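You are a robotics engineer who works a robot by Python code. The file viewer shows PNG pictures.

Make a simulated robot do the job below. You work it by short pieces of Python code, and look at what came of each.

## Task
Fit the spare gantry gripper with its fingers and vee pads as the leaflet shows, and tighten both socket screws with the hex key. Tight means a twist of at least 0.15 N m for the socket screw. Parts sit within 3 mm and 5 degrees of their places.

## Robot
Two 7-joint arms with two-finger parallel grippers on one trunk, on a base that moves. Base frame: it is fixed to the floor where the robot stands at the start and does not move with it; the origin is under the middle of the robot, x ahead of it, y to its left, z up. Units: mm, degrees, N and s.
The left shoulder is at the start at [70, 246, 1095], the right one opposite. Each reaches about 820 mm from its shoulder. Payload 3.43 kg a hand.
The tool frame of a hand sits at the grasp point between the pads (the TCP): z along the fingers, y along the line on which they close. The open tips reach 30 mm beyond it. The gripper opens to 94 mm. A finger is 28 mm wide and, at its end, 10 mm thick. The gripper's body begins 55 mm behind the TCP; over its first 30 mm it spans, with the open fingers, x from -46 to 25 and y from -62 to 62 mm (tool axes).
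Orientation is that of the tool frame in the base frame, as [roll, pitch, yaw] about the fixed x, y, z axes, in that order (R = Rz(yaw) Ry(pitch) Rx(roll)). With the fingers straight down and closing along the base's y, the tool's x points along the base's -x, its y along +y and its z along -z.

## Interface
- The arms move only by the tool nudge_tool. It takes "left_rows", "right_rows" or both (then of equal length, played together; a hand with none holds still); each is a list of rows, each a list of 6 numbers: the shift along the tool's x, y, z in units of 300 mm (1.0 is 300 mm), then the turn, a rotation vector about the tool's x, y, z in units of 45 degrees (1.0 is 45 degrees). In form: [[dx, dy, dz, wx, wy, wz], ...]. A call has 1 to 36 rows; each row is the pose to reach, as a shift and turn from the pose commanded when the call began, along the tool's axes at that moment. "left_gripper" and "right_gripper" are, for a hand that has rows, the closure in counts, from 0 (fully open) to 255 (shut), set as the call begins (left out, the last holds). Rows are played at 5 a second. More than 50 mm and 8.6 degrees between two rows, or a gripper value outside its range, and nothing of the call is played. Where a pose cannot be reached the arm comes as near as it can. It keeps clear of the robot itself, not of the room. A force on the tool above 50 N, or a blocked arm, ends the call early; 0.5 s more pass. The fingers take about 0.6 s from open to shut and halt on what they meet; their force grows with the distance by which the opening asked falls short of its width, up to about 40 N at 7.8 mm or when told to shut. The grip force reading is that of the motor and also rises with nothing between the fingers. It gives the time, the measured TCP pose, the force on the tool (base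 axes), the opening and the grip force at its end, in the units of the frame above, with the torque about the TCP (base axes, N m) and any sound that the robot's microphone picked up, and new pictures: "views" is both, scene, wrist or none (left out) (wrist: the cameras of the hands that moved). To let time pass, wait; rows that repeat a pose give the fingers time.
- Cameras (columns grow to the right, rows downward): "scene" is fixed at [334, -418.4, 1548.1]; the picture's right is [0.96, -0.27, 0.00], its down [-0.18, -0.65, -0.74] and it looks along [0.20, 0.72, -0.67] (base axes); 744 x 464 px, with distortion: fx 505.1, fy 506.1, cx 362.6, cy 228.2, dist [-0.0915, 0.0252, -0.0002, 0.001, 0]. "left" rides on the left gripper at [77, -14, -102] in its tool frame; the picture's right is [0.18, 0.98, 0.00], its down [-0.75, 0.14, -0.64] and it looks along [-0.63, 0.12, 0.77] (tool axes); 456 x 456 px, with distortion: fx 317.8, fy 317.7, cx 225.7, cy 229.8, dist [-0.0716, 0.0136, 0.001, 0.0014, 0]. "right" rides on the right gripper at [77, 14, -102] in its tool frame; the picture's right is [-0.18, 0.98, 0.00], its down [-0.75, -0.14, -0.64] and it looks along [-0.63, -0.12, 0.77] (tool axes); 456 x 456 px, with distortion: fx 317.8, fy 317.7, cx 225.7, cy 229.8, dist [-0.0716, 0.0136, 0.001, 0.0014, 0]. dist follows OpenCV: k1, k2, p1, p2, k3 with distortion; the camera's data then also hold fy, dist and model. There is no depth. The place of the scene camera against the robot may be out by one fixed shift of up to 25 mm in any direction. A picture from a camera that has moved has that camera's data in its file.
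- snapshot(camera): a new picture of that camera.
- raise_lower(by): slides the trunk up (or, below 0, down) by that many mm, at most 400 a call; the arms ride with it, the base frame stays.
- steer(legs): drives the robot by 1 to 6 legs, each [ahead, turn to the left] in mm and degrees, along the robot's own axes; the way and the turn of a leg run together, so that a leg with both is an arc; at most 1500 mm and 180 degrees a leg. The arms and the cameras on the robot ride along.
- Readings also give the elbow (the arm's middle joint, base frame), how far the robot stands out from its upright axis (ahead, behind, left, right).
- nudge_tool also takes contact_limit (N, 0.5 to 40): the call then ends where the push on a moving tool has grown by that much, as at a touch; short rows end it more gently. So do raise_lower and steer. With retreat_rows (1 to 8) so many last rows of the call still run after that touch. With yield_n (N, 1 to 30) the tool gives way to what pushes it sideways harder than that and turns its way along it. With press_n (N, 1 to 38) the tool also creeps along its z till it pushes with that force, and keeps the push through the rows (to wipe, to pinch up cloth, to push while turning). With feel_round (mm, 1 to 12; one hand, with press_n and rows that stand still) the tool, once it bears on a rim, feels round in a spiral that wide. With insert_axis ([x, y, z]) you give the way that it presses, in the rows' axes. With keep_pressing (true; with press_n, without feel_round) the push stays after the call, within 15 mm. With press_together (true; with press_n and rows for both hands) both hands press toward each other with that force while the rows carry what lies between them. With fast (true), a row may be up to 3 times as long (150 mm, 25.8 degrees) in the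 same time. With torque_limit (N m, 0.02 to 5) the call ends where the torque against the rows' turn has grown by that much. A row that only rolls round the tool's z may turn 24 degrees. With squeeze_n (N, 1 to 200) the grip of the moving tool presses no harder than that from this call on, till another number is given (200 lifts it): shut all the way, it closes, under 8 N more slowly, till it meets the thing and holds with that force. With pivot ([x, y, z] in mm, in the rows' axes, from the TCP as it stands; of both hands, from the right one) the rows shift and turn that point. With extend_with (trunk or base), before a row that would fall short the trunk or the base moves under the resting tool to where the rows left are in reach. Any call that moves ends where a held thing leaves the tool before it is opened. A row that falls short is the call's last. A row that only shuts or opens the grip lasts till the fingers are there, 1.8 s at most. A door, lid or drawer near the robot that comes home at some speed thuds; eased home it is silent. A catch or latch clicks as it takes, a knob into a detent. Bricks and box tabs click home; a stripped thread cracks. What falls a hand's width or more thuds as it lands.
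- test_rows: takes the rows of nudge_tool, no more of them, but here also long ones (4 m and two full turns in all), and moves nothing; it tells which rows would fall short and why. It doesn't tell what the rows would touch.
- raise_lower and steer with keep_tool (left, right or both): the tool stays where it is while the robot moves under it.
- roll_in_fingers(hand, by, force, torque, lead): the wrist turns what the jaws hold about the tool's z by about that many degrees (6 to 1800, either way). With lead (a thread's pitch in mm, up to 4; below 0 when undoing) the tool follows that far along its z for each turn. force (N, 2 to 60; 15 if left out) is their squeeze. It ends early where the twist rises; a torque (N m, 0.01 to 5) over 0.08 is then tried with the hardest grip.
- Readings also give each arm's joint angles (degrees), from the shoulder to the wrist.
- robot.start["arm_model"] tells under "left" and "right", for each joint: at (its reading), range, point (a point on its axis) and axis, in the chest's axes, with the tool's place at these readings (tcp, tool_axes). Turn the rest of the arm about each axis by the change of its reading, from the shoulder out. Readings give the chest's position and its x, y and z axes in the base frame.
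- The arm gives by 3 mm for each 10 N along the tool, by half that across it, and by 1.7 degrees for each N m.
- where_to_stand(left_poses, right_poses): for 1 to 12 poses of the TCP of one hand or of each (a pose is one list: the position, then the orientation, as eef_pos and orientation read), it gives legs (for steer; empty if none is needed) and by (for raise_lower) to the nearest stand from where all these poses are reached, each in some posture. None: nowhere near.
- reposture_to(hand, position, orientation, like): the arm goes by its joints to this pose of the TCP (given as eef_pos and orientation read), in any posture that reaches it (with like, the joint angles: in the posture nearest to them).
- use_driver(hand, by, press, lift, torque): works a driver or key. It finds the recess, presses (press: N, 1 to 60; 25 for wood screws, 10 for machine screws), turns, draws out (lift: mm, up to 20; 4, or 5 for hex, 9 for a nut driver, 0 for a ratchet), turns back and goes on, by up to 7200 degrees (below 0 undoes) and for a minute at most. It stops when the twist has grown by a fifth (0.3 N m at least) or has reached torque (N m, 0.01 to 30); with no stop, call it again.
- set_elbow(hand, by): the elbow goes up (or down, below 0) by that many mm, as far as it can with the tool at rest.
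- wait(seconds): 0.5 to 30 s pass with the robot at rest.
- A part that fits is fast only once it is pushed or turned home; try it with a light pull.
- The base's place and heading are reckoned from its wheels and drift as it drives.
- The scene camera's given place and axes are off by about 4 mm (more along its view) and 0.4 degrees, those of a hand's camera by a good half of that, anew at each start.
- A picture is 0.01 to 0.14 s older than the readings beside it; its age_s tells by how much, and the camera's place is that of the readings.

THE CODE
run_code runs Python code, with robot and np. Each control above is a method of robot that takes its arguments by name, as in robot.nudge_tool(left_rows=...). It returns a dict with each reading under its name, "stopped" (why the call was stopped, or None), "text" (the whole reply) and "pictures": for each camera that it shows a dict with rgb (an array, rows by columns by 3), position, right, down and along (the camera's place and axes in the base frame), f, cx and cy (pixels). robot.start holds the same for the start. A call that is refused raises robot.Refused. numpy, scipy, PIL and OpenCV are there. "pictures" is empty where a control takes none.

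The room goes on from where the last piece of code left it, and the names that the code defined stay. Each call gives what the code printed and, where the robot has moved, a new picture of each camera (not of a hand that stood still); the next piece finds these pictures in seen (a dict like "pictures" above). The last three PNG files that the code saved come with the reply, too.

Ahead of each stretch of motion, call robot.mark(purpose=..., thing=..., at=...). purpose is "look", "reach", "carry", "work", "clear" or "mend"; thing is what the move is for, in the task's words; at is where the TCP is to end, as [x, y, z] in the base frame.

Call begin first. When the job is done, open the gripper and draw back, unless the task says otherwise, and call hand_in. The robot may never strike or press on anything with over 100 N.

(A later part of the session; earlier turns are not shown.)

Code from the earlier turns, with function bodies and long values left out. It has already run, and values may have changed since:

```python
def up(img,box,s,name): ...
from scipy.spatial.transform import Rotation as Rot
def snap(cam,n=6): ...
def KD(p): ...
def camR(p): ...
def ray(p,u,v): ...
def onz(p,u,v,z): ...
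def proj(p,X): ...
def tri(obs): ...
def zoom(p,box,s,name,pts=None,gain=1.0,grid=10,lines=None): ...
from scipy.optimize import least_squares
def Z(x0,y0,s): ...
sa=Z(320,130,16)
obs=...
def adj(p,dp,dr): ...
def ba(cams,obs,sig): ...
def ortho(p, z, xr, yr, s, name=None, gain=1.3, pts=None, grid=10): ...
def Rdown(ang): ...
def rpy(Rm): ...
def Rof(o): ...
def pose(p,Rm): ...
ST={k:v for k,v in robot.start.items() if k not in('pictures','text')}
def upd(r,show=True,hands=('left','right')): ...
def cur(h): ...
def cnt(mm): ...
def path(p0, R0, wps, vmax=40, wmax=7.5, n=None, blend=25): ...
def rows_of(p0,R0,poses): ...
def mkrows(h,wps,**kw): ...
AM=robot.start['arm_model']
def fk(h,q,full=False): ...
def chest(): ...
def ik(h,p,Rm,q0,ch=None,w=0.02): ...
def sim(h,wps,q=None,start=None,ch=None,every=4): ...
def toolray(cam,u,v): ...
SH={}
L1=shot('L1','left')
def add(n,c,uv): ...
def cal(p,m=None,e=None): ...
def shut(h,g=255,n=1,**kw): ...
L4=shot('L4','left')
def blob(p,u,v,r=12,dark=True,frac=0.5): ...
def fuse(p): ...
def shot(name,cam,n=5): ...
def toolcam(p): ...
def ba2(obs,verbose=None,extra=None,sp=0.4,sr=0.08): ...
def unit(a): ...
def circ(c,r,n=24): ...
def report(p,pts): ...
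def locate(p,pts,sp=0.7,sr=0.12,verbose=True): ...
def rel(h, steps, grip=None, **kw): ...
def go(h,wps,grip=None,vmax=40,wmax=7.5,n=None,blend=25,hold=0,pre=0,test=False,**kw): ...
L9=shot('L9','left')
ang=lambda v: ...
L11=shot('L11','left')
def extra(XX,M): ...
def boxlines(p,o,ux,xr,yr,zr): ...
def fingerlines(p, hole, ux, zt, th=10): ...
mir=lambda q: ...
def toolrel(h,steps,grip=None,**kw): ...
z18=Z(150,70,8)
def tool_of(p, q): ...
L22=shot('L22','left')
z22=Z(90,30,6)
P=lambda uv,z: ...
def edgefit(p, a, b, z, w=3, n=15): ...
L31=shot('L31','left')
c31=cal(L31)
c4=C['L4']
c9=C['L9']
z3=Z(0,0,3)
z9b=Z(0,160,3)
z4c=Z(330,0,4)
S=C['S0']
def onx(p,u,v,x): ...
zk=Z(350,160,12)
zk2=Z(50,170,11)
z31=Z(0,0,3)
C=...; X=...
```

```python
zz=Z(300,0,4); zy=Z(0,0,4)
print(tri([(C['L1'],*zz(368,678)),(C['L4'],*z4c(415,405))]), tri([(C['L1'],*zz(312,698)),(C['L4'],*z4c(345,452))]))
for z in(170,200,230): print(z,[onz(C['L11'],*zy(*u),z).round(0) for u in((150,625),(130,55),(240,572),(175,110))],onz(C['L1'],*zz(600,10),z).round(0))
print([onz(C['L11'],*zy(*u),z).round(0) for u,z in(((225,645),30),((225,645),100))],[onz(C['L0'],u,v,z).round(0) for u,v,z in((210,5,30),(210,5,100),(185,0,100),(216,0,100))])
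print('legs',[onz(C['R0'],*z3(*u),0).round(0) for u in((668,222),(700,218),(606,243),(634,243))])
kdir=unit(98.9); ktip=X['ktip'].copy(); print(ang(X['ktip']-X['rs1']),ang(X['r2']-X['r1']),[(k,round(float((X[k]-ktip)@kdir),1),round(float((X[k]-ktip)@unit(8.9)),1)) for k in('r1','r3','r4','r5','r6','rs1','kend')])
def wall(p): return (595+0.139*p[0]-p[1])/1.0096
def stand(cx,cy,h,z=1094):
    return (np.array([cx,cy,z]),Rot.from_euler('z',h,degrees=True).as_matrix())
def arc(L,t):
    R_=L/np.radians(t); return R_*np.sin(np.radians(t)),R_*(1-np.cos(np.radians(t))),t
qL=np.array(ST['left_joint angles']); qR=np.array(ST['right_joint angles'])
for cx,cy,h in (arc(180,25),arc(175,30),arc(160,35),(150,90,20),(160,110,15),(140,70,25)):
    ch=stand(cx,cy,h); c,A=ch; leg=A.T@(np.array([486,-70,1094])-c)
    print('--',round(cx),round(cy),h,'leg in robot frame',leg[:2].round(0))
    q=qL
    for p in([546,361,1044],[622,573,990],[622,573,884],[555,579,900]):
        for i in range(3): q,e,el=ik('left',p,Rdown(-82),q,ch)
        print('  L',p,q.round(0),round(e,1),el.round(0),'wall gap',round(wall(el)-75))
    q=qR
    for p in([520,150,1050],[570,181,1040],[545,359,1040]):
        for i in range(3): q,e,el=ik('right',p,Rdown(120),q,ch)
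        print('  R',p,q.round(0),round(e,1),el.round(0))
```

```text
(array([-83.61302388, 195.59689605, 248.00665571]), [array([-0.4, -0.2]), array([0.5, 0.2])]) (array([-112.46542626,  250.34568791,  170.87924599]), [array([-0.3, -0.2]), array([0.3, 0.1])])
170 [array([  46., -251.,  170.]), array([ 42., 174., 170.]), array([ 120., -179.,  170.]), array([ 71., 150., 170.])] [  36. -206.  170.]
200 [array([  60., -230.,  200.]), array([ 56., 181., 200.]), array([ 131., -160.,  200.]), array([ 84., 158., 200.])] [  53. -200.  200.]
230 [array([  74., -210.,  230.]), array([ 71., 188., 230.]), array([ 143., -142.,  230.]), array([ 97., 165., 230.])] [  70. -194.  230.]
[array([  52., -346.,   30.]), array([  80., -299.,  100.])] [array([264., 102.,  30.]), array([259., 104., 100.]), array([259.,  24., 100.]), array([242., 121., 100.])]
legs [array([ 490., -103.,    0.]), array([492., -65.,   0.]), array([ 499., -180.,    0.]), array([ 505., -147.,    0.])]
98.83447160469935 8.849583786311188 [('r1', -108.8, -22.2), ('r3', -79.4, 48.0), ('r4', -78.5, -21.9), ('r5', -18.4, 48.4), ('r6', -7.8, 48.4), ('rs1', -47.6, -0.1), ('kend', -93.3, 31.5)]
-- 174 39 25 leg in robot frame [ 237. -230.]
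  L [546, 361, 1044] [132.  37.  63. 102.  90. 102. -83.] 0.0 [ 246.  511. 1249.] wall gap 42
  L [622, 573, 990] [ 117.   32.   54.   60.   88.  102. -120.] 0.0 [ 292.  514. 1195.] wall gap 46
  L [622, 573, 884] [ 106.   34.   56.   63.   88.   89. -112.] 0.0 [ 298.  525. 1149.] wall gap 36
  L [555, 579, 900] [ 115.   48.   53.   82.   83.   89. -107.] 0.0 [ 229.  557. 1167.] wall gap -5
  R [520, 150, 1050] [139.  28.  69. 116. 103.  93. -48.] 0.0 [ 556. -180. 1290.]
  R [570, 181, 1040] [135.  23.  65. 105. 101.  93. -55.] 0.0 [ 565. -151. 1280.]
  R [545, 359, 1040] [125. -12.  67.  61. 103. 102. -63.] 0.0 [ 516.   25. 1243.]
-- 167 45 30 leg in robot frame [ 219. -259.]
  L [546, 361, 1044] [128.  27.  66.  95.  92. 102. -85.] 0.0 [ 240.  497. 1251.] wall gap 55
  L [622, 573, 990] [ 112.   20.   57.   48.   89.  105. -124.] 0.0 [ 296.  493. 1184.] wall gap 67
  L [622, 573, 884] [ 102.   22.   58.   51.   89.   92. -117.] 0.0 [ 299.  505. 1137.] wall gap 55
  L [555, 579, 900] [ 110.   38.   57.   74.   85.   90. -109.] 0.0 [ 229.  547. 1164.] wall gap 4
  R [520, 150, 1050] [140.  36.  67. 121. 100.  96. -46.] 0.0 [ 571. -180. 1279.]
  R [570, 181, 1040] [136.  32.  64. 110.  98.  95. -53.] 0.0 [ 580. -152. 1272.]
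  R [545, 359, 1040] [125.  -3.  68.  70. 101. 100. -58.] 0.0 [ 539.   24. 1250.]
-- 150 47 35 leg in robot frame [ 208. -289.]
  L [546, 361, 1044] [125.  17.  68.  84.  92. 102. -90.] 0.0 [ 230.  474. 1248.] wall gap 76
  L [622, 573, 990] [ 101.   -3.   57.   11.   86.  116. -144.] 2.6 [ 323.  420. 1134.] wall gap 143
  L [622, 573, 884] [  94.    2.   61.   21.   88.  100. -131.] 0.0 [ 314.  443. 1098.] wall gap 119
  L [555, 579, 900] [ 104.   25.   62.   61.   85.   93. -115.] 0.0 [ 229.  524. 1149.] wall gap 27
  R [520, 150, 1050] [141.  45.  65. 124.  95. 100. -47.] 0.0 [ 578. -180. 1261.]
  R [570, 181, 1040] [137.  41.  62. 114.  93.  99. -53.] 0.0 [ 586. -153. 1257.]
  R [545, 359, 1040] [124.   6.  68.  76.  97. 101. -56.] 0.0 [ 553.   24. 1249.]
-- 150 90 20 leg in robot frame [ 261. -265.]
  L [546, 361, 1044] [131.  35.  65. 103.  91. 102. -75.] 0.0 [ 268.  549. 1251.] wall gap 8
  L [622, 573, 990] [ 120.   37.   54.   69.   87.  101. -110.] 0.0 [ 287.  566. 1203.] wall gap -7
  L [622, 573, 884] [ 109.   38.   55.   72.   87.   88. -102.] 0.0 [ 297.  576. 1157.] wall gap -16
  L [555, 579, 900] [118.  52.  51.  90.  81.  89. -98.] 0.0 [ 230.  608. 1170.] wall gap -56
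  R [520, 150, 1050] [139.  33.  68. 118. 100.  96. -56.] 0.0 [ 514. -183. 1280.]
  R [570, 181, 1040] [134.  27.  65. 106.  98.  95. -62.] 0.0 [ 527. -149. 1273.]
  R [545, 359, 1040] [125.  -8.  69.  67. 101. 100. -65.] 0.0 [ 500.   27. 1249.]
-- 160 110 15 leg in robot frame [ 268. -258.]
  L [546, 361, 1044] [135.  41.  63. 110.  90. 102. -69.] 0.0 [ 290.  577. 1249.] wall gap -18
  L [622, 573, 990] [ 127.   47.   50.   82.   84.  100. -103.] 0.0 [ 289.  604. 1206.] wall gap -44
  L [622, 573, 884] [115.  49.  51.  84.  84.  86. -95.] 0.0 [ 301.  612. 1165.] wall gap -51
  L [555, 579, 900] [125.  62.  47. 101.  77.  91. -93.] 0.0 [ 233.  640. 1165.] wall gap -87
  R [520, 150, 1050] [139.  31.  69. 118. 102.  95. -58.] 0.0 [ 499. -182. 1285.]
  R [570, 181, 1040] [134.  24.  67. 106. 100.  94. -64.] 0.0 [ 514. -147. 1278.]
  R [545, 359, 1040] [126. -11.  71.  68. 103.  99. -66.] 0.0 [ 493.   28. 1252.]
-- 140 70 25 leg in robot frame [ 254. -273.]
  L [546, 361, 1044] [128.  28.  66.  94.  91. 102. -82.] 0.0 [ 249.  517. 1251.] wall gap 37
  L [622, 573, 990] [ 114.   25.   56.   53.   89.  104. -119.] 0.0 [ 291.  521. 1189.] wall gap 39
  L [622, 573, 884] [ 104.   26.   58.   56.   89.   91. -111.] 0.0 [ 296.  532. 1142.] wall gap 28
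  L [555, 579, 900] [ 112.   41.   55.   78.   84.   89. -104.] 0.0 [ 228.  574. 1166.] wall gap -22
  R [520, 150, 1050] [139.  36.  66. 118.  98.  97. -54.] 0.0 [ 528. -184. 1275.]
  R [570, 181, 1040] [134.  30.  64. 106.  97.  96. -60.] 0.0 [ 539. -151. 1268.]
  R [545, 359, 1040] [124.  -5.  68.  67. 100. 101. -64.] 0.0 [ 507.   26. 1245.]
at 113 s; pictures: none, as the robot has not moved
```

```python
def ik_el(h,p,Rm,q0,ez,ch=None):
    c,A=ch or chest(); pl=A.T@(np.array(p)-c); Rl=A.T@Rm; rg=np.array(AM[h]['range'])
    def f(q):
        a,b,pts=fk(h,q,True); return np.r_[a-pl,5*np.degrees(Rot.from_matrix(Rl.T@b).as_rotvec()),0.2*(pts[3][2]+c[2]-ez),0.005*(q-q0)]
    s=least_squares(f,np.clip(q0,rg[:,0]+.1,rg[:,1]-.1),bounds=(rg[:,0],rg[:,1])); return s.x,A@fk(h,s.x,True)[2][3]+c
pL,RL=cur('left')
for ez in(1245,1260,1275,1285): print(ez,[v.round(0) for v in ik_el('left',pL,RL,qL,ez)])
def tilt(Rm,deg): return Rm@Rot.from_euler('y',deg,degrees=True).as_matrix()
KG=ktip-40*kdir   # left grasp point on the key's axis
RLk=Rdown(-81.1); RLh=tilt(RLk,45); print(RLh.round(2))
def seq(h,q,start,wps,ch,label):
    p0,R0_=start; worst=(1e9,None); emax=0
    for p,Rm in path(p0,R0_,wps):
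        q,e,el=ik(h,p,Rm,q,ch); emax=max(emax,e)
        if wall(el)-75<worst[0]: worst=(wall(el)-75,el)
    print(label,q.round(0),'err',round(emax,1),'elbow',el.round(0),'min wall gap',round(worst[0])); return q,wps[-1]
HP=np.array([490,300,1060.])  # left grasp point at the handover
def simall(L,t,ez):
    q,_=ik_el('left',pL,RL,qL,ez); w=1e9
    for k in np.linspace(0.1,1,10):
        ch=stand(*arc(L*k,t*k)); q,e,el=ik('left',pL,RL,q,ch); w=min(w,wall(el)-75)
    print('drive',q.round(0),el.round(0),round(w))
    q,s=seq('left',q,(pL,RL),[(KG+[0,0,110],RLk),(KG+[0,0,17],RLk)],ch,'key')
    q,s=seq('left',q,s,[(KG+[0,0,120],RLk),(HP-17*RLh[:,2],RLh)],ch,'handover')
    qh=q
    q,s=seq('left',q,s,[(np.array([470,480,1100]),tilt(RLk,10))],ch,'park')
    q,s=seq('left',q,s,[(HP-17*RLh[:,2],RLh),(KG+[0,0,120],RLk),(KG+[0,0,17],RLk)],ch,'key back')
    q,s=seq('left',q,s,[(KG+[0,0,70],RLk),(np.array([555,583,940]),Rdown(-90)),(np.array([555,583,890]),Rdown(-90))],ch,'pad2')
    q,s=seq('left',q,s,[(np.array([550,560,1040]),Rdown(-90)),(np.array([563,240,1060]),Rdown(-82))],ch,'place')
    xr=-RLh[:,0]; RRh=np.c_[unit(188.9),np.cross(xr,unit(188.9)),xr]
    q=qR; st=(ch[0]+ch[1]@(cur('right')[0]-chest()[0]),ch[1]@cur('right')[1]); print(st[0])
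    q,s=seq('right',q,st,[(HP+110*RLh[:,0],RRh),(HP+56*RLh[:,0],RRh)],ch,'R handover')
    q,s=seq('right',q,s,[(np.array([545,359,1060]),Rdown(140))],ch,'R far')
    q,s=seq('right',q,s,[(np.array([570,181,1060]),Rdown(140))],ch,'R near')
simall(172,28,1270)
```

```text
1245 [array([141.,  46.,  38.,  82.,  91., 103., -96.]), array([ 222.,  444., 1245.])]
1260 [array([144.,  43.,  31.,  82.,  98.,  99., -96.]), array([ 220.,  433., 1260.])]
1275 [array([147.,  39.,  25.,  82., 105.,  95., -97.]), array([ 219.,  419., 1275.])]
1285 [array([149.,  36.,  20.,  82., 110.,  93., -98.]), array([ 218.,  408., 1285.])]
[[ 0.11 -0.99  0.11]
 [-0.7  -0.15 -0.7 ]
 [ 0.71  0.   -0.71]]
drive [142.  22.  48.  96. 111.  89. -88.] [ 232.  457. 1300.] 93
key [ 110.   20.   40.   54.  108.   83. -115.] err 0.0 elbow [ 310.  491. 1168.] min wall gap 70
handover [135.  51.  57. 111. 137.  76. -91.] err 0.0 elbow [ 149.  550. 1223.] min wall gap -9
park [ 152.   45.   41.   97.  105.  105. -109.] err 0.0 elbow [ 129.  519. 1275.] min wall gap -8
key back [ 110.   20.   39.   54.  110.   83. -116.] err 0.0 elbow [ 311.  490. 1170.] min wall gap -6
pad2 [ 121.   33.   35.   75.  106.   77. -118.] err 0.0 elbow [ 248.  524. 1203.] min wall gap 29
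place [143.   8.  56.  91. 118.  89. -77.] err 0.0 elbow [ 271.  393. 1315.] min wall gap 30
[ 445.77738003  130.2252407  1103.        ]
R handover [124.  41.  82. 123.  97.  52. -91.] err 0.0 elbow [ 597. -198. 1225.] min wall gap 783
R far [127.  -8.  66.  63. 104. 103. -83.] err 0.0 elbow [ 517.   24. 1256.] min wall gap 561
R near [138.  28.  63. 106. 101.  96. -77.] err 0.0 elbow [ 561. -153. 1287.] min wall gap 579
at 113 s; pictures: none, as the robot has not moved
```

```python
for tl,hp in((20,[500,270,1070.]),(25,[510,250,1075.]),(10,[500,290,1075.])):
    RLh=tilt(RLk,tl); HP=np.array(hp); print('==',tl,hp); simall(172,28,1287)
```

```text
== 20 [500, 270, 1070.0]
drive [147.  18.  42.  96. 119.  85. -90.] [ 230.  436. 1317.] 114
key [ 112.   18.   34.   54.  116.   81. -117.] err 0.0 elbow [ 315.  483. 1176.] min wall gap 79
handover [150.  30.  51. 108. 133.  79. -82.] err 0.0 elbow [ 183.  470. 1312.] min wall gap 71
park [ 157.   40.   33.   97.  114.  100. -112.] err 0.0 elbow [ 130.  499. 1298.] min wall gap 38
key back [ 112.   18.   33.   54.  116.   81. -117.] err 0.0 elbow [ 315.  482. 1177.] min wall gap 40
pad2 [ 123.   30.   30.   75.  112.   74. -119.] err 0.0 elbow [ 254.  515. 1213.] min wall gap 39
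place [147.   5.  51.  91. 125.  86. -80.] err 0.0 elbow [ 265.  375. 1327.] min wall gap 41
[ 445.77738003  130.2252407  1103.        ]
R handover [116.  63.  77. 140.  87.  21. -81.] err 0.0 elbow [ 585. -290. 1159.] min wall gap 788
R far [127.  -8.  67.  63. 103. 103. -83.] err 0.0 elbow [ 518.   24. 1254.] min wall gap 562
R near [138.  28.  64. 106. 101.  97. -77.] err 0.0 elbow [ 563. -153. 1284.] min wall gap 579
== 25 [510, 250, 1075.0]
drive [147.  18.  42.  96. 119.  85. -90.] [ 230.  436. 1317.] 114
key [ 112.   18.   34.   54.  116.   81. -117.] err 0.0 elbow [ 315.  483. 1176.] min wall gap 79
handover [147.  30.  54. 106. 136.  77. -82.] err 0.0 elbow [ 193.  473. 1306.] min wall gap 69
park [ 157.   40.   33.   97.  113.  100. -112.] err 0.0 elbow [ 130.  499. 1297.] min wall gap 38
key back [ 112.   18.   33.   54.  116.   81. -117.] err 0.0 elbow [ 315.  482. 1177.] min wall gap 39
pad2 [ 123.   30.   30.   75.  112.   74. -120.] err 0.0 elbow [ 255.  515. 1214.] min wall gap 40
place [147.   5.  51.  91. 126.  86. -80.] err 0.0 elbow [ 265.  374. 1327.] min wall gap 41
[ 445.77738003  130.2252407  1103.        ]
R handover [119.  65.  79. 139.  99.  31. -95.] err 0.0 elbow [ 576. -304. 1161.] min wall gap 788
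R far [128.  -8.  65.  63. 105. 102. -84.] err 0.0 elbow [ 515.   25. 1258.] min wall gap 561
R near [139.  27.  62. 106. 103.  96. -77.] err 0.0 elbow [ 557. -152. 1290.] min wall gap 579
== 10 [500, 290, 1075.0]
drive [147.  18.  42.  96. 119.  85. -90.] [ 230.  436. 1317.] 114
key [ 112.   18.   34.   54.  116.   81. -117.] err 0.0 elbow [ 315.  483. 1176.] min wall gap 79
handover [154.  25.  49. 105. 127.  86. -84.] err 0.0 elbow [ 185.  447. 1329.] min wall gap 80
park [ 157.   40.   32.   97.  114.  100. -112.] err 0.0 elbow [ 130.  497. 1299.] min wall gap 40
key back [ 112.   18.   34.   54.  116.   81. -117.] err 0.0 elbow [ 315.  483. 1176.] min wall gap 43
pad2 [ 123.   30.   30.   75.  112.   75. -119.] err 0.0 elbow [ 254.  516. 1213.] min wall gap 39
place [146.   5.  52.  91. 125.  86. -80.] err 0.0 elbow [ 266.  376. 1326.] min wall gap 40
[ 445.77738003  130.2252407  1103.        ]
R handover [ 94.  62.  91. 139.  60.  16. -63.] err 1.9 elbow [ 600. -279. 1106.] min wall gap 787
R far [121.  -6.  76.  63.  89. 110. -83.] err 0.0 elbow [ 536.   24. 1233.] min wall gap 565
R near [127.  31.  76. 106.  88. 106. -76.] err 0.0 elbow [ 590. -154. 1247.] min wall gap 583
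at 113 s; pictures: none, as the robot has not moved
```

```python
ch=stand(*arc(172,28))
qk=np.array([112.,18,34,54,116,81,-117]); sk=(KG+[0,0,17],RLk)
stR=(ch[0]+ch[1]@(cur('right')[0]-chest()[0]),ch[1]@cur('right')[1])
for tl,hd,hp in((35,-81,[510,270,1075.]),(30,-60,[500,280,1075.]),(35,-65,[510,270,1075.]),(40,-70,[530,250,1085.]),(25,-50,[490,290,1075.])):
    RLh=tilt(Rdown(hd),tl); HP=np.array(hp); print('==',tl,hd,hp)
    q,s=seq('left',qk,sk,[(KG+[0,0,120],RLk),(HP-17*RLh[:,2],RLh)],ch,'handover')
    q,s=seq('left',q,s,[(HP-70*RLh[:,2],RLh),(np.array([370,310,1160]),tilt(Rdown(hd),5))],ch,'park')
    zr=-RLh[:,0]; xr=RLh[:,1]; RRh=np.c_[xr,np.cross(zr,xr),zr]
    q,s=seq('right',qR,stR,[(HP+110*RLh[:,0],RRh),(HP+56*RLh[:,0],RRh)],ch,'R handover')
```

```text
== 35 -81 [510, 270, 1075.0]
handover [144.  37.  53. 107. 140.  75. -88.] err 0.0 elbow [ 179.  504. 1281.] min wall gap 40
park [170.  45.  54. 121. 116. 108. -85.] err 0.0 elbow [  73.  483. 1310.] min wall gap 37
R handover [122.  55.  82. 131.  99.  43. -95.] err 0.0 elbow [ 591. -260. 1192.] min wall gap 786
== 30 -60 [500, 280, 1075.0]
handover [154.  39.  47. 116. 137.  64. -60.] err 0.0 elbow [ 140.  495. 1300.] min wall gap 43
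park [170.  46.  55. 121. 115. 107. -63.] err 0.0 elbow [  70.  485. 1307.] min wall gap 40
R handover [ 108.   52.   88.  119.  125.   50. -140.] err 0.0 elbow [ 611. -238. 1156.] min wall gap 786
== 35 -65 [510, 270, 1075.0]
handover [150.  40.  50. 115. 140.  63. -67.] err 0.0 elbow [ 152.  505. 1288.] min wall gap 35
park [170.  46.  55. 121. 115. 108. -68.] err 0.0 elbow [  71.  485. 1308.] min wall gap 30
R handover [ 114.   53.   86.  120.  118.   52. -131.] err 0.0 elbow [ 604. -245. 1172.] min wall gap 787
== 40 -70 [530, 250, 1085.0]
handover [144.  38.  54. 109. 145.  63. -74.] err 0.0 elbow [ 177.  505. 1280.] min wall gap 38
park [170.  45.  55. 121. 115. 108. -73.] err 0.0 elbow [  71.  484. 1308.] min wall gap 32
R handover [ 120.   55.   85.  120.  114.   58. -126.] err 0.0 elbow [ 594. -258. 1186.] min wall gap 787
== 25 -50 [490, 290, 1075.0]
handover [161.  37.  44. 119. 134.  64. -48.] err 0.0 elbow [ 126.  479. 1316.] min wall gap 55
park [170.  46.  56. 122. 114. 107. -52.] err 0.0 elbow [  69.  486. 1306.] min wall gap 42
R handover [ 101.   47.   92.  112.  133.   56. -159.] err 0.0 elbow [ 622. -214. 1136.] min wall gap 785
at 113 s; pictures: none, as the robot has not moved
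```

```python
for tl,hd,hp in((30,-70,[515,265,1065.]),(28,-68,[510,260,1060.])):
    RLh=tilt(Rdown(hd),tl); HP=np.array(hp); print('==',tl,hd,hp)
    qh,sh=seq('left',qk,sk,[(KG+[0,0,120],RLk),(HP-17*RLh[:,2],RLh)],ch,'handover')
    for pk,Rp in(([345,290,1070],tilt(Rdown(hd),5)),([335,260,1080],tilt(Rdown(hd),0)),([600,550,1060],Rdown(-40))):
        q,s=seq('left',qh,sh,[(HP-60*RLh[:,2],RLh),(np.array(pk),Rp)],ch,'park')
    zr=-RLh[:,0]; xr=RLh[:,1]; RRh=np.c_[xr,np.cross(zr,xr),zr]
    q,s=seq('right',qR,stR,[(HP+110*RLh[:,0],RRh),(HP+56*RLh[:,0],RRh)],ch,'R handover')
```

```text
== 30 -70 [515, 265, 1065.0]
handover [148.  35.  51. 111. 138.  67. -71.] err 0.0 elbow [ 174.  492. 1296.] min wall gap 51
park [170.  49.  50. 138. 118.  90. -59.] err 0.0 elbow [  65.  496. 1296.] min wall gap 32
park [170.  42.  58. 137. 122.  92. -55.] err 0.0 elbow [  79.  471. 1321.] min wall gap 48
park [133.  16.  28.  58. 118.  99. -84.] err 0.0 elbow [ 278.  455. 1267.] min wall gap 48
R handover [ 113.   58.   84.  127.  117.   42. -124.] err 0.0 elbow [ 597. -270. 1159.] min wall gap 787
== 28 -68 [510, 260, 1060.0]
handover [149.  34.  50. 113. 137.  66. -67.] err 0.0 elbow [ 172.  487. 1301.] min wall gap 56
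park [170.  49.  50. 138. 118.  90. -57.] err 0.0 elbow [  65.  496. 1296.] min wall gap 32
park [170.  42.  58. 137. 122.  92. -53.] err 0.0 elbow [  79.  471. 1321.] min wall gap 53
park [133.  16.  28.  58. 118.  99. -84.] err 0.0 elbow [ 278.  455. 1267.] min wall gap 52
R handover [ 110.   60.   84.  128.  121.   40. -130.] err 0.0 elbow [ 595. -276. 1151.] min wall gap 788
at 113 s; pictures: none, as the robot has not moved
```

```python
for tl,hd,hp in((30,-81,[575,410,1060.]),(35,-81,[580,390,1060.]),(25,-81,[580,420,1060.])):
    RLh=tilt(Rdown(hd),tl); HP=np.array(hp); print('==',tl,hd,hp)
    qh,sh=seq('left',qk,sk,[(KG+[0,0,120],RLk),(HP-17*RLh[:,2],RLh)],ch,'handover')
    q,s=seq('left',qh,sh,[(HP-60*RLh[:,2],RLh),(np.array([610,555,1050]),Rdown(-45))],ch,'park')
    zr=-RLh[:,0]; xr=RLh[:,1]; RRh=np.c_[xr,np.cross(zr,xr),zr]
    q,s=seq('right',qR,stR,[(HP+110*RLh[:,0],RRh),(HP+56*RLh[:,0],RRh)],ch,'R handover')
robot.mark(purpose='reach',thing='hex key',at=[622,570,884])
r=upd(robot.set_elbow(hand='left',by=62),hands=('left',))
```

```text
== 30 -81 [575, 410, 1060.0]
handover [ 135.   31.   45.   79.  132.   94. -112.] err 0.0 elbow [ 224.  502. 1261.] min wall gap 48
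park [130.  15.  29.  54. 118. 100. -90.] err 0.0 elbow [ 290.  455. 1255.] min wall gap 50
R handover [ 108.   31.   84.  101.   99.   35. -102.] err 0.0 elbow [ 623. -136. 1172.] min wall gap 735
== 35 -81 [580, 390, 1060.0]
handover [ 133.   32.   48.   80.  135.   92. -111.] err 0.0 elbow [ 227.  506. 1253.] min wall gap 44
park [130.  15.  29.  54. 118. 100. -90.] err 0.0 elbow [ 290.  455. 1256.] min wall gap 45
R handover [ 111.   33.   84.  101.  101.   42. -106.] err 0.0 elbow [ 620. -144. 1183.] min wall gap 743
== 25 -81 [580, 420, 1060.0]
handover [ 136.   29.   44.   77.  129.   95. -112.] err 0.0 elbow [ 231.  492. 1268.] min wall gap 59
park [130.  15.  29.  54. 118. 100. -90.] err 0.0 elbow [ 290.  456. 1255.] min wall gap 61
R handover [ 105.   32.   85.  101.  100.   29. -102.] err 0.0 elbow [ 626. -136. 1158.] min wall gap 735
t 113.8 stopped: None
  left [546.5, 360.4, 1044.0] [179.9, 0.2, -82.3] F [0.5, 0.0, 0.0] T [-0.02, 0.01, 0.0] open 30.0 grip 0.1
   q [148.3, 37.0, 21.5, 82.5, 108.7, 93.2, -97.5] elbow [218.4, 409.6, 1283.6]
  out [598.0, 272.0, 486.0, 448.0] chest [-0.5, -0.1, 1094.7] {}
at 114 s; pictures: scene
```

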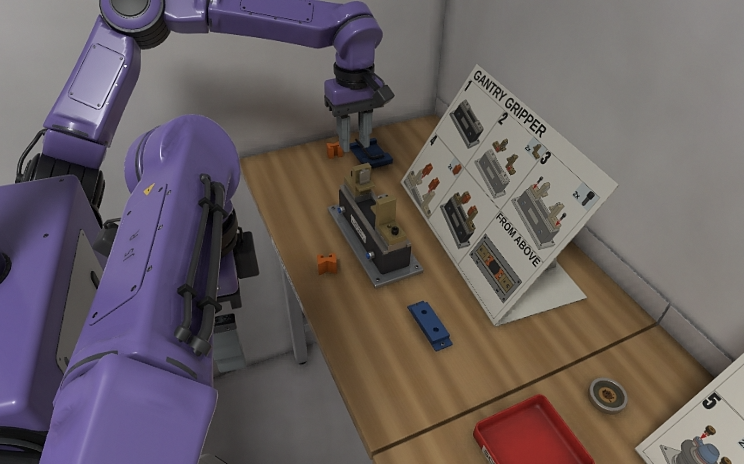

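```python
r=robot.steer(legs=[[172,28]],keep_tool='left'); upd(r); print(r['robot x, y, heading'],r['chest axes'])
L32=shot('L32','left'); S3=shot('S3','scene',4)
zoom(L32,(0,0,456,300),3,'a.png',grid=20,pts=proj(cal(L32),[X[k] for k in('r1','r2','r3','r4','r5','r6','ktip','kend','ps3','ps4')]))
print({k:S3[k] for k in('position','along')})
```

```text
t 118.6 stopped: None
  left [549.4, 357.6, 1042.8] [-179.9, 0.1, -82.4] F [-0.6, 0.2, -0.5] T [-0.01, 0.0, 0.02] open 30.0 grip 0.0
   q [145.1, 20.0, 44.2, 96.3, 115.8, 86.3, -88.9] elbow [235.1, 443.2, 1309.5]
  right [447.2, 129.6, 1103.7] [-180.0, -0.1, -152.2] F [0.0, -0.9, 0.9] T [-0.02, -0.02, -0.03] open 94.0 grip 0.1
   q [142.0, 33.8, 81.3, 122.5, 104.7, 104.4, -129.3] elbow [549.9, -189.9, 1296.6]
  out [541.0, 272.0, 401.0, 448.0] chest [166.4, 40.6, 1094.0] {}
[162.8, 41.5, 27.5] [[0.8858, 0.464, -0.0003], [-0.464, 0.8858, 0.0001], [0.0003, 0.0, 1.0]]
{'position': array([ 334.1, -418.3, 1548.1]), 'along': array([ 0.1983,  0.7156, -0.6697])}
at 119 s; pictures: scene, right, left, a.png
```

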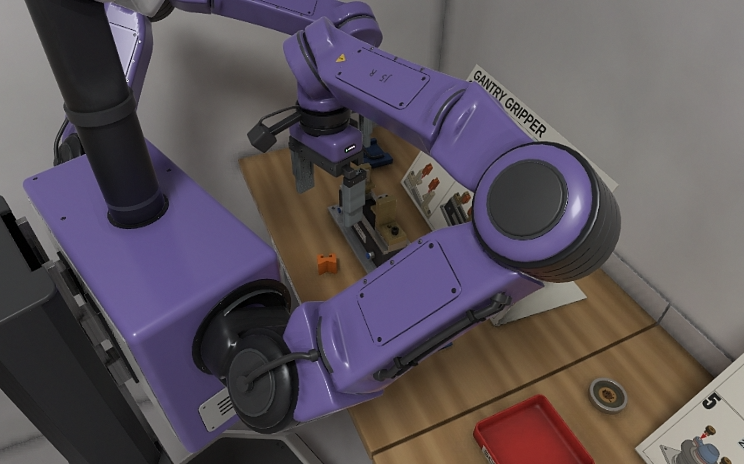

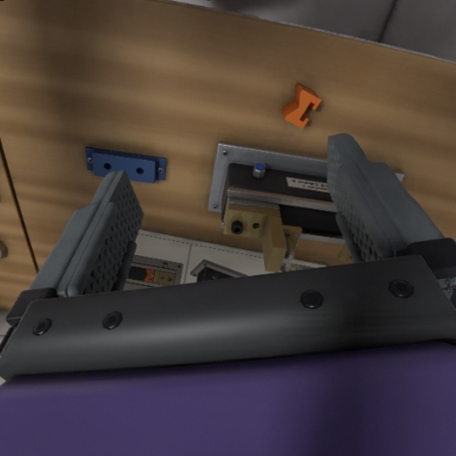

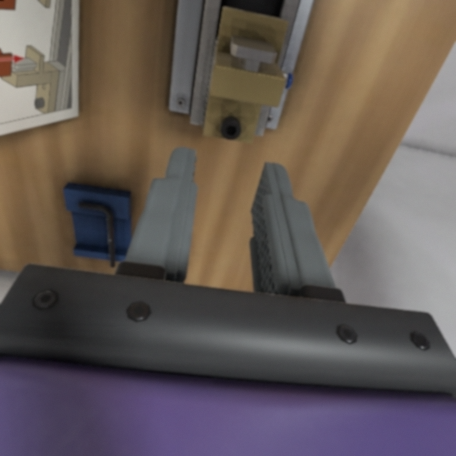

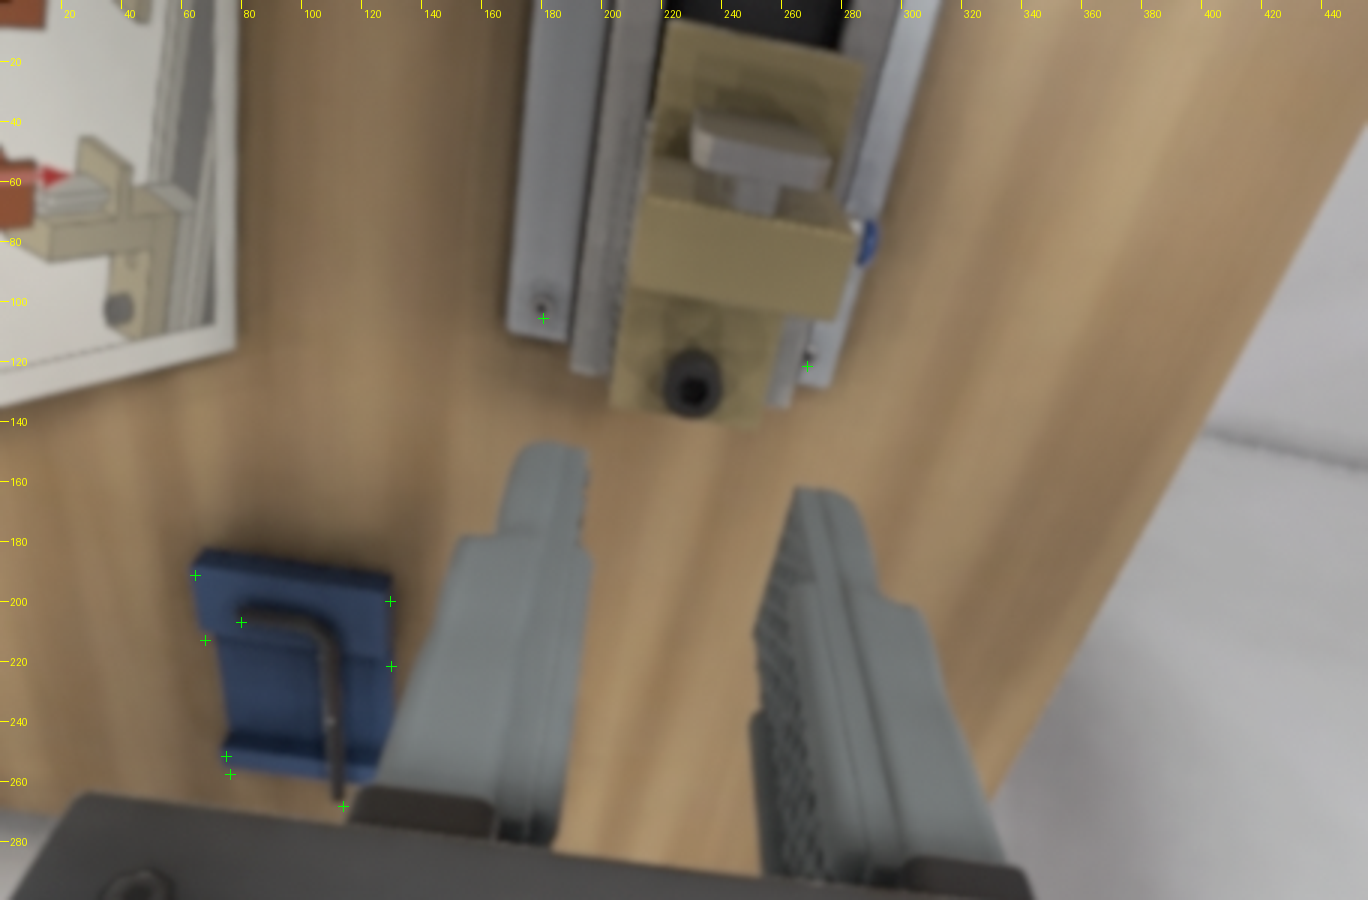

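```python
R1=shot('R1','right')
zoom(R1,(75,70,335,290),5,'a.png',gain=1.5,pts=proj(cal(R1),[X[k] for k in('ps','ps2','hold_s','hold_s2','P1a','P1c','P1d','P1b','P1v','F1d')]))
zoom(L32,(50,170,140,275),11,'b.png',gain=1.6)
zoom(L32,(165,85,285,150),10,'c.png',gain=1.2)
```

```text
at 119 s; pictures: a.png, b.png, c.png
```

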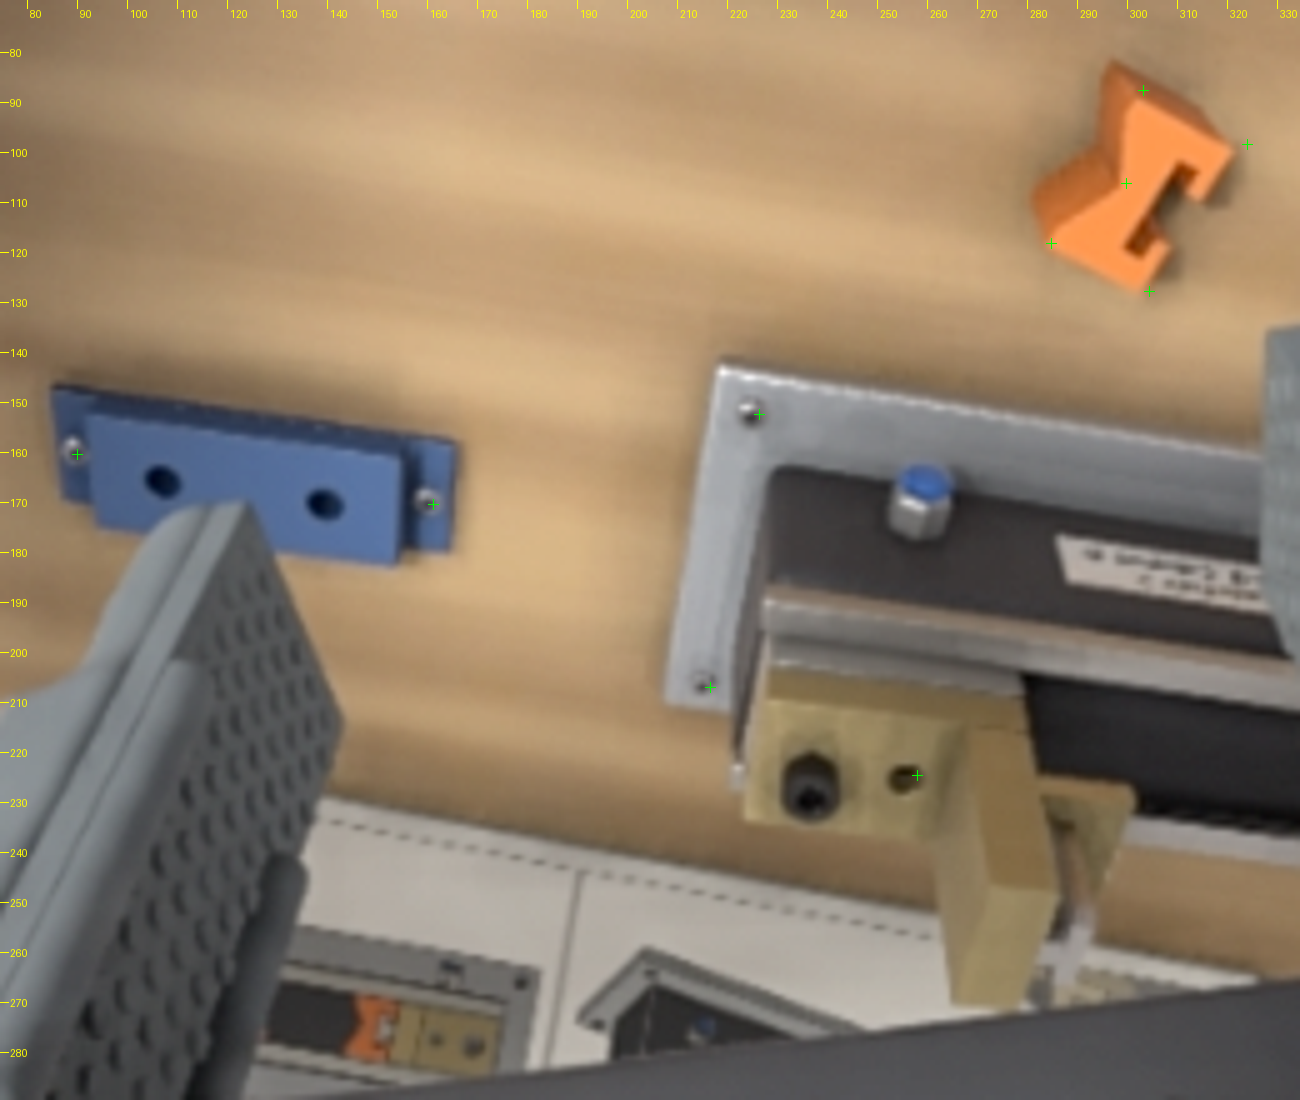

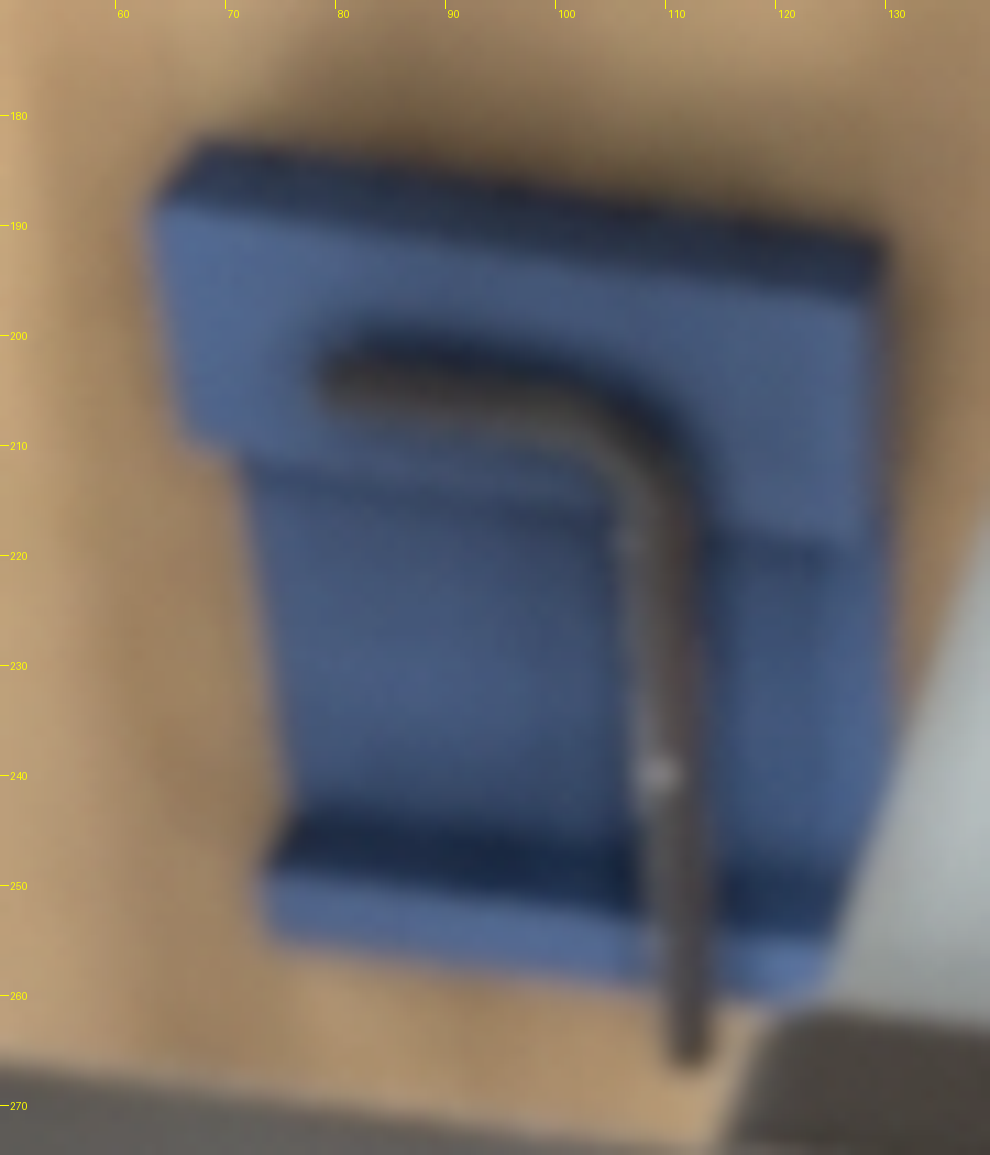

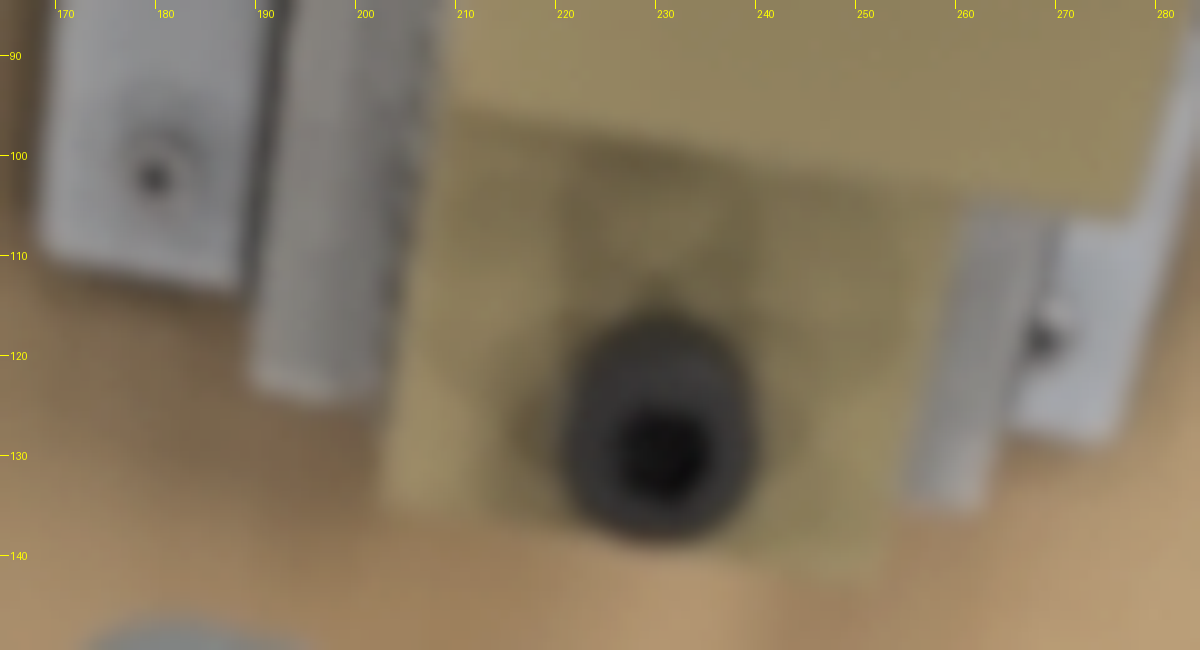

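```python
zr1=Z(75,70,5); zc=Z(165,85,10)
new={'L32':dict(r1=zk2(870,298),r2=zk2(148,202),r3=zk2(185,441),r4=zk2(874,540),r5=zk2(262,872),r6=zk2(274,939),rs1=zk2(658,773),ktip=zk2(690,1063),kend=zk2(318,375),ps4=zc(153,179),ps3=zc(1040,343)),
 'R1':dict(ps=zr1(751,413),ps2=zr1(703,685),hold_s=zr1(72,451),hold_s2=zr1(428,502),P1a=zr1(1135,95),P1b=zr1(1047,246),P1c=zr1(1140,295),P1d=zr1(1235,151),P1v=zr1(1121,187),ht3=zr1(90,413),ht1=zr1(398,566))}
def Tw(t): 
    Rm=Rot.from_euler('z',t[2],degrees=True).as_matrix(); c=np.array([560,300,0.]); return Rm,c-Rm@c+[t[0],t[1],0]
def f(x):
    Rm,t=Tw(x[:3]); r=[]
    for i,c in enumerate(new):
        e=x[3+6*i:9+6*i]; s=(0.4,0.08) if c[0]=='L' else (1.2,0.18)
        r+=[e[:3]/s[0],e[3:]/s[1],(proj(cal(SH[c],None,e),[Rm@X[k]+t for k in new[c]])-np.array(list(new[c].values()))).ravel()/0.4]
    return np.concatenate(r)
s=least_squares(f,np.zeros(15)); print(s.x.round(2),np.abs(s.fun).max())
Rm,t=Tw(s.x[:3]); DTH=s.x[2]
old=[k for k in SH if k not in('L32','R1','S3')]
for k in old:
    p=SH[k]; p['position']=Rm@np.array(p['position'])+t
    for a in('right','down','along'): p[a]=Rm@np.array(p[a])
    if p['cam']!='scene': p['tcp']=Rm@p['tcp']+t; p['Rt']=Rm@p['Rt']
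for c in new:
    for n,uv in new[c].items(): add(n,c,uv)
add('S1top','R1',zr1(810,796)); add('S1top','L22',z22(738,680)); add('ps2','L22',z22(982,89)); add('scr2','L22',(408.8,141.3)); add('hold_s2','L22',blob(L22,329,114,3,frac=0.4)[0])
ex2=lambda XX,M: extra(XX,M)+list((np.array([XX[k][2] for k in('r1','r2','r3','r4','r5','r6')])-np.mean([XX[k][2] for k in('r1','r2','r3','r4','r5','r6')]))/0.3)+[(XX['ktip'][2]-XX['kend'][2])/0.3]
C,X=ba2(obs,extra=ex2,verbose=lambda n:n[0] in'rkFSP' or n in('h1','h2'))
T4=toolcam(L4)
for z in(952,953,954): print(onz(C['L32'],*zc(663,452),z))
```

```text
[ 1.18 -2.25 -0.35  0.14  0.08  0.31  0.08 -0.06  0.01 -1.26 -0.69  2.18 -0.05 -0.01 -0.01] 3.012866786328914
left [ 1.22 -0.77  2.16 -0.1  -0.11 -0.16]
right [ 1.48  0.57 -1.91  0.13  0.   -0.08]
scene [ 6.46 -7.38 -9.9  -0.15 -0.15 -0.23]
  L0 [ 0.11 -0.05 -0.01 -0.02 -0.04  0.03]
  L1 [-0.58 -0.09 -0.06  0.02  0.07  0.04]
  L11 [ 0.4  -0.36  0.19 -0.04 -0.07  0.02]
  L12 [-0.17  0.45 -0.06  0.04  0.03  0.  ]
  L14 [-0.12 -0.04  0.07 -0.03  0.02 -0.01]
  L15 [ 0.08 -0.08 -0.67 -0.02 -0.05 -0.01]
  L18 [-0.01 -0.01  0.29 -0.04  0.01 -0.  ]
  L2 [ 0.42  0.19  0.02 -0.02  0.01 -0.05]
  L22 [ 0.31  0.27 -0.04  0.06 -0.05  0.04]
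  L27 [ 0.02 -0.21 -0.21 -0.07  0.03 -0.04]
  L31 [ 0.14 -0.23 -0.1  -0.04 -0.04  0.03]
  L32 [ 0.1   0.09  0.2   0.05 -0.04  0.  ]
  L4 [-0.42  0.23  0.1   0.05  0.08 -0.04]
  L5 [ 0.05  0.05  0.07  0.02 -0.02 -0.  ]
  L8 [-0.23 -0.15  0.07 -0.04  0.04  0.04]
  L9 [-0.01 -0.01  0.02 -0.01 -0.   -0.  ]
  R0 [ 0.02  0.04 -0.01 -0.01 -0.    0.01]
  R1 [-0.11 -0.06  0.15 -0.01 -0.01 -0.  ]
h1 [571.1 178.6 928.3] [('S0', [-0.0, 0.7]), ('L0', [-0.1, -0.5]), ('L4', [-0.1, 0.1])]
h2 [546.7 357.  928.2] [('S0', [0.1, 0.3]), ('L0', [-0.2, -0.6]), ('L11', [-0.0, -0.0]), ('L8', [-0.2, 0.2])]
P1a [436.3 202.8 879.7] [('S0', [-0.4, 0.3]), ('L0', [0.7, 0.1]), ('L4', [0.2, 0.3]), ('L11', [0.7, 0.3]), ('L8', [0.0, -0.2]), ('R1', [0.1, -0.0])]
P1b [470.2 197.9 879.7] [('S0', [0.8, 0.5]), ('L0', [-0.3, -0.0]), ('L4', [-0.2, 1.0]), ('L8', [0.3, 0.2]), ('R1', [-0.5, 0.0])]
P1c [473.7 221.8 879.7] [('S0', [0.7, -0.4]), ('L0', [-0.5, -0.3]), ('L4', [-0.3, -0.0]), ('L8', [0.3, 0.1]), ('R1', [0.1, -0.1])]
P1d [439.7 227.1 879.8] [('S0', [-0.1, -0.2]), ('L0', [-0.6, 0.1]), ('L4', [-0.2, -0.3]), ('L11', [-0.1, -0.0]), ('L8', [-0.2, -0.1]), ('R1', [0.5, -0.3])]
P1e [437.  203.9 849.7] [('S0', [0.1, -0.1]), ('L0', [-0.0, -0.1])]
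P1v [454.2 207.5 879.7] [('L11', [-0.1, -0.2]), ('L8', [0.0, 0.0]), ('L4', [-0.0, 0.1]), ('R1', [-0.5, 0.1])]
F2h [546.3 356.5 940. ] [('L14', [-0.0, -0.0]), ('L27', [-0.0, 0.0])]
F1h [570.6 178.9 939.8] [('L18', [-0.2, 0.1]), ('L8', [-0.1, -0.2])]
F1d [568.  199.6 939.8] [('L18', [-0.3, 0.1]), ('L8', [-0.1, -0.3])]
F1e [588.5 169.6 938.2] [('L18', [0.4, -0.2]), ('L8', [0.2, 0.4])]
r1 [613.2 495.8 862.6] [('L27', [-0.2, -0.2]), ('L31', [-0.1, 0.1]), ('S0', [-0.2, 0.5]), ('L32', [-0.2, 0.2])]
r2 [681.9 506.2 862.6] [('L27', [-0.1, 0.2]), ('L31', [0.1, 0.0]), ('S0', [-0.0, 0.1]), ('L32', [0.1, 0.0])]
r3 [678.2 535.3 862.6] [('L27', [-0.2, -0.1]), ('L31', [0.1, 0.1]), ('S0', [0.2, -0.1]), ('L32', [-0.0, 0.2])]
r4 [608.9 525.8 862.7] [('L27', [-0.0, -0.1]), ('L31', [-0.1, -0.0]), ('S0', [-0.7, 0.8]), ('L32', [-0.2, 0.1])]
r5 [669.5 595.7 862.6] [('L27', [-0.1, -0.2]), ('L31', [-0.0, 0.0]), ('S0', [-0.1, -0.4]), ('L32', [-0.1, 0.0])]
rs1 [626.1 559.9 868.1] [('L27', [0.2, 0.2]), ('L31', [-0.0, -0.1]), ('L32', [0.2, -0.1])]
rf [670.4 596.7 849.7] [('L27', [-0.0, -0.0]), ('L31', [-0.0, 0.0])]
r6 [668.  606.3 862.6] [('L31', [0.1, -0.0]), ('S0', [-0.0, -0.1]), ('L32', [-0.1, -0.0])]
ktip [619.1 607.  866.3] [('L31', [0.0, 0.1]), ('S0', [0.3, -0.0]), ('L32', [0.1, -0.1])]
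kend [664.  519.3 866.3] [('L31', [0.1, 0.0]), ('L27', [-0.1, -0.0]), ('S0', [0.3, 0.2]), ('L32', [-0.0, 0.2])]
S1top [571.1 178.4 951.1] [('R1', [0.2, 0.0]), ('L22', [0.1, -0.0])]
[546.36513061 356.61877894 952.        ]
[546.51040343 356.23066649 953.        ]
[546.65567624 355.84255403 954.        ]
at 119 s; pictures: none, as the robot has not moved
```

```python
kdir=unit(98.5); KG=X['ktip']-38*kdir; RLk=Rdown(-81.5); print(KG)
wps=[(KG+[-8,-15,130],RLk),(KG+[0,0,52],RLk)]
go('left',wps,test=True)
r=go('left',wps,grip=cnt(26),vmax=35,blend=35,hold=1); print('wall gap',wall(ST['left_elbow'])-75)
L33=shot('L33','left')
zoom(L33,(110,20,300,260),5,'a.png',gain=1.5,pts=proj(cal(L33),[X[k] for k in('r1','r2','r3','r4','r5','r6','ktip','kend')]+[KG,KG-30*kdir]))
zoom(L33,(300,90,456,260),6,'b.png',gain=1.1)
```

```text
[624.69079342 569.44159204 866.25685518]
10 rows: every row is in reach
t 121.4 stopped: None
  left [625.9, 569.5, 920.1] [179.9, 0.2, -81.5] F [0.3, -0.8, -0.3] T [-0.01, 0.02, 0.01] open 26.1 grip 0.1
   q [115.1, 19.2, 35.8, 54.9, 112.3, 86.0, -118.0] elbow [311.4, 480.4, 1188.0]
  out [705.0, 272.0, 400.0, 447.0] chest [166.2, 40.6, 1093.5] {}
wall gap 81.38332012678285
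at 121 s; pictures: scene, left, a.png, b.png
```

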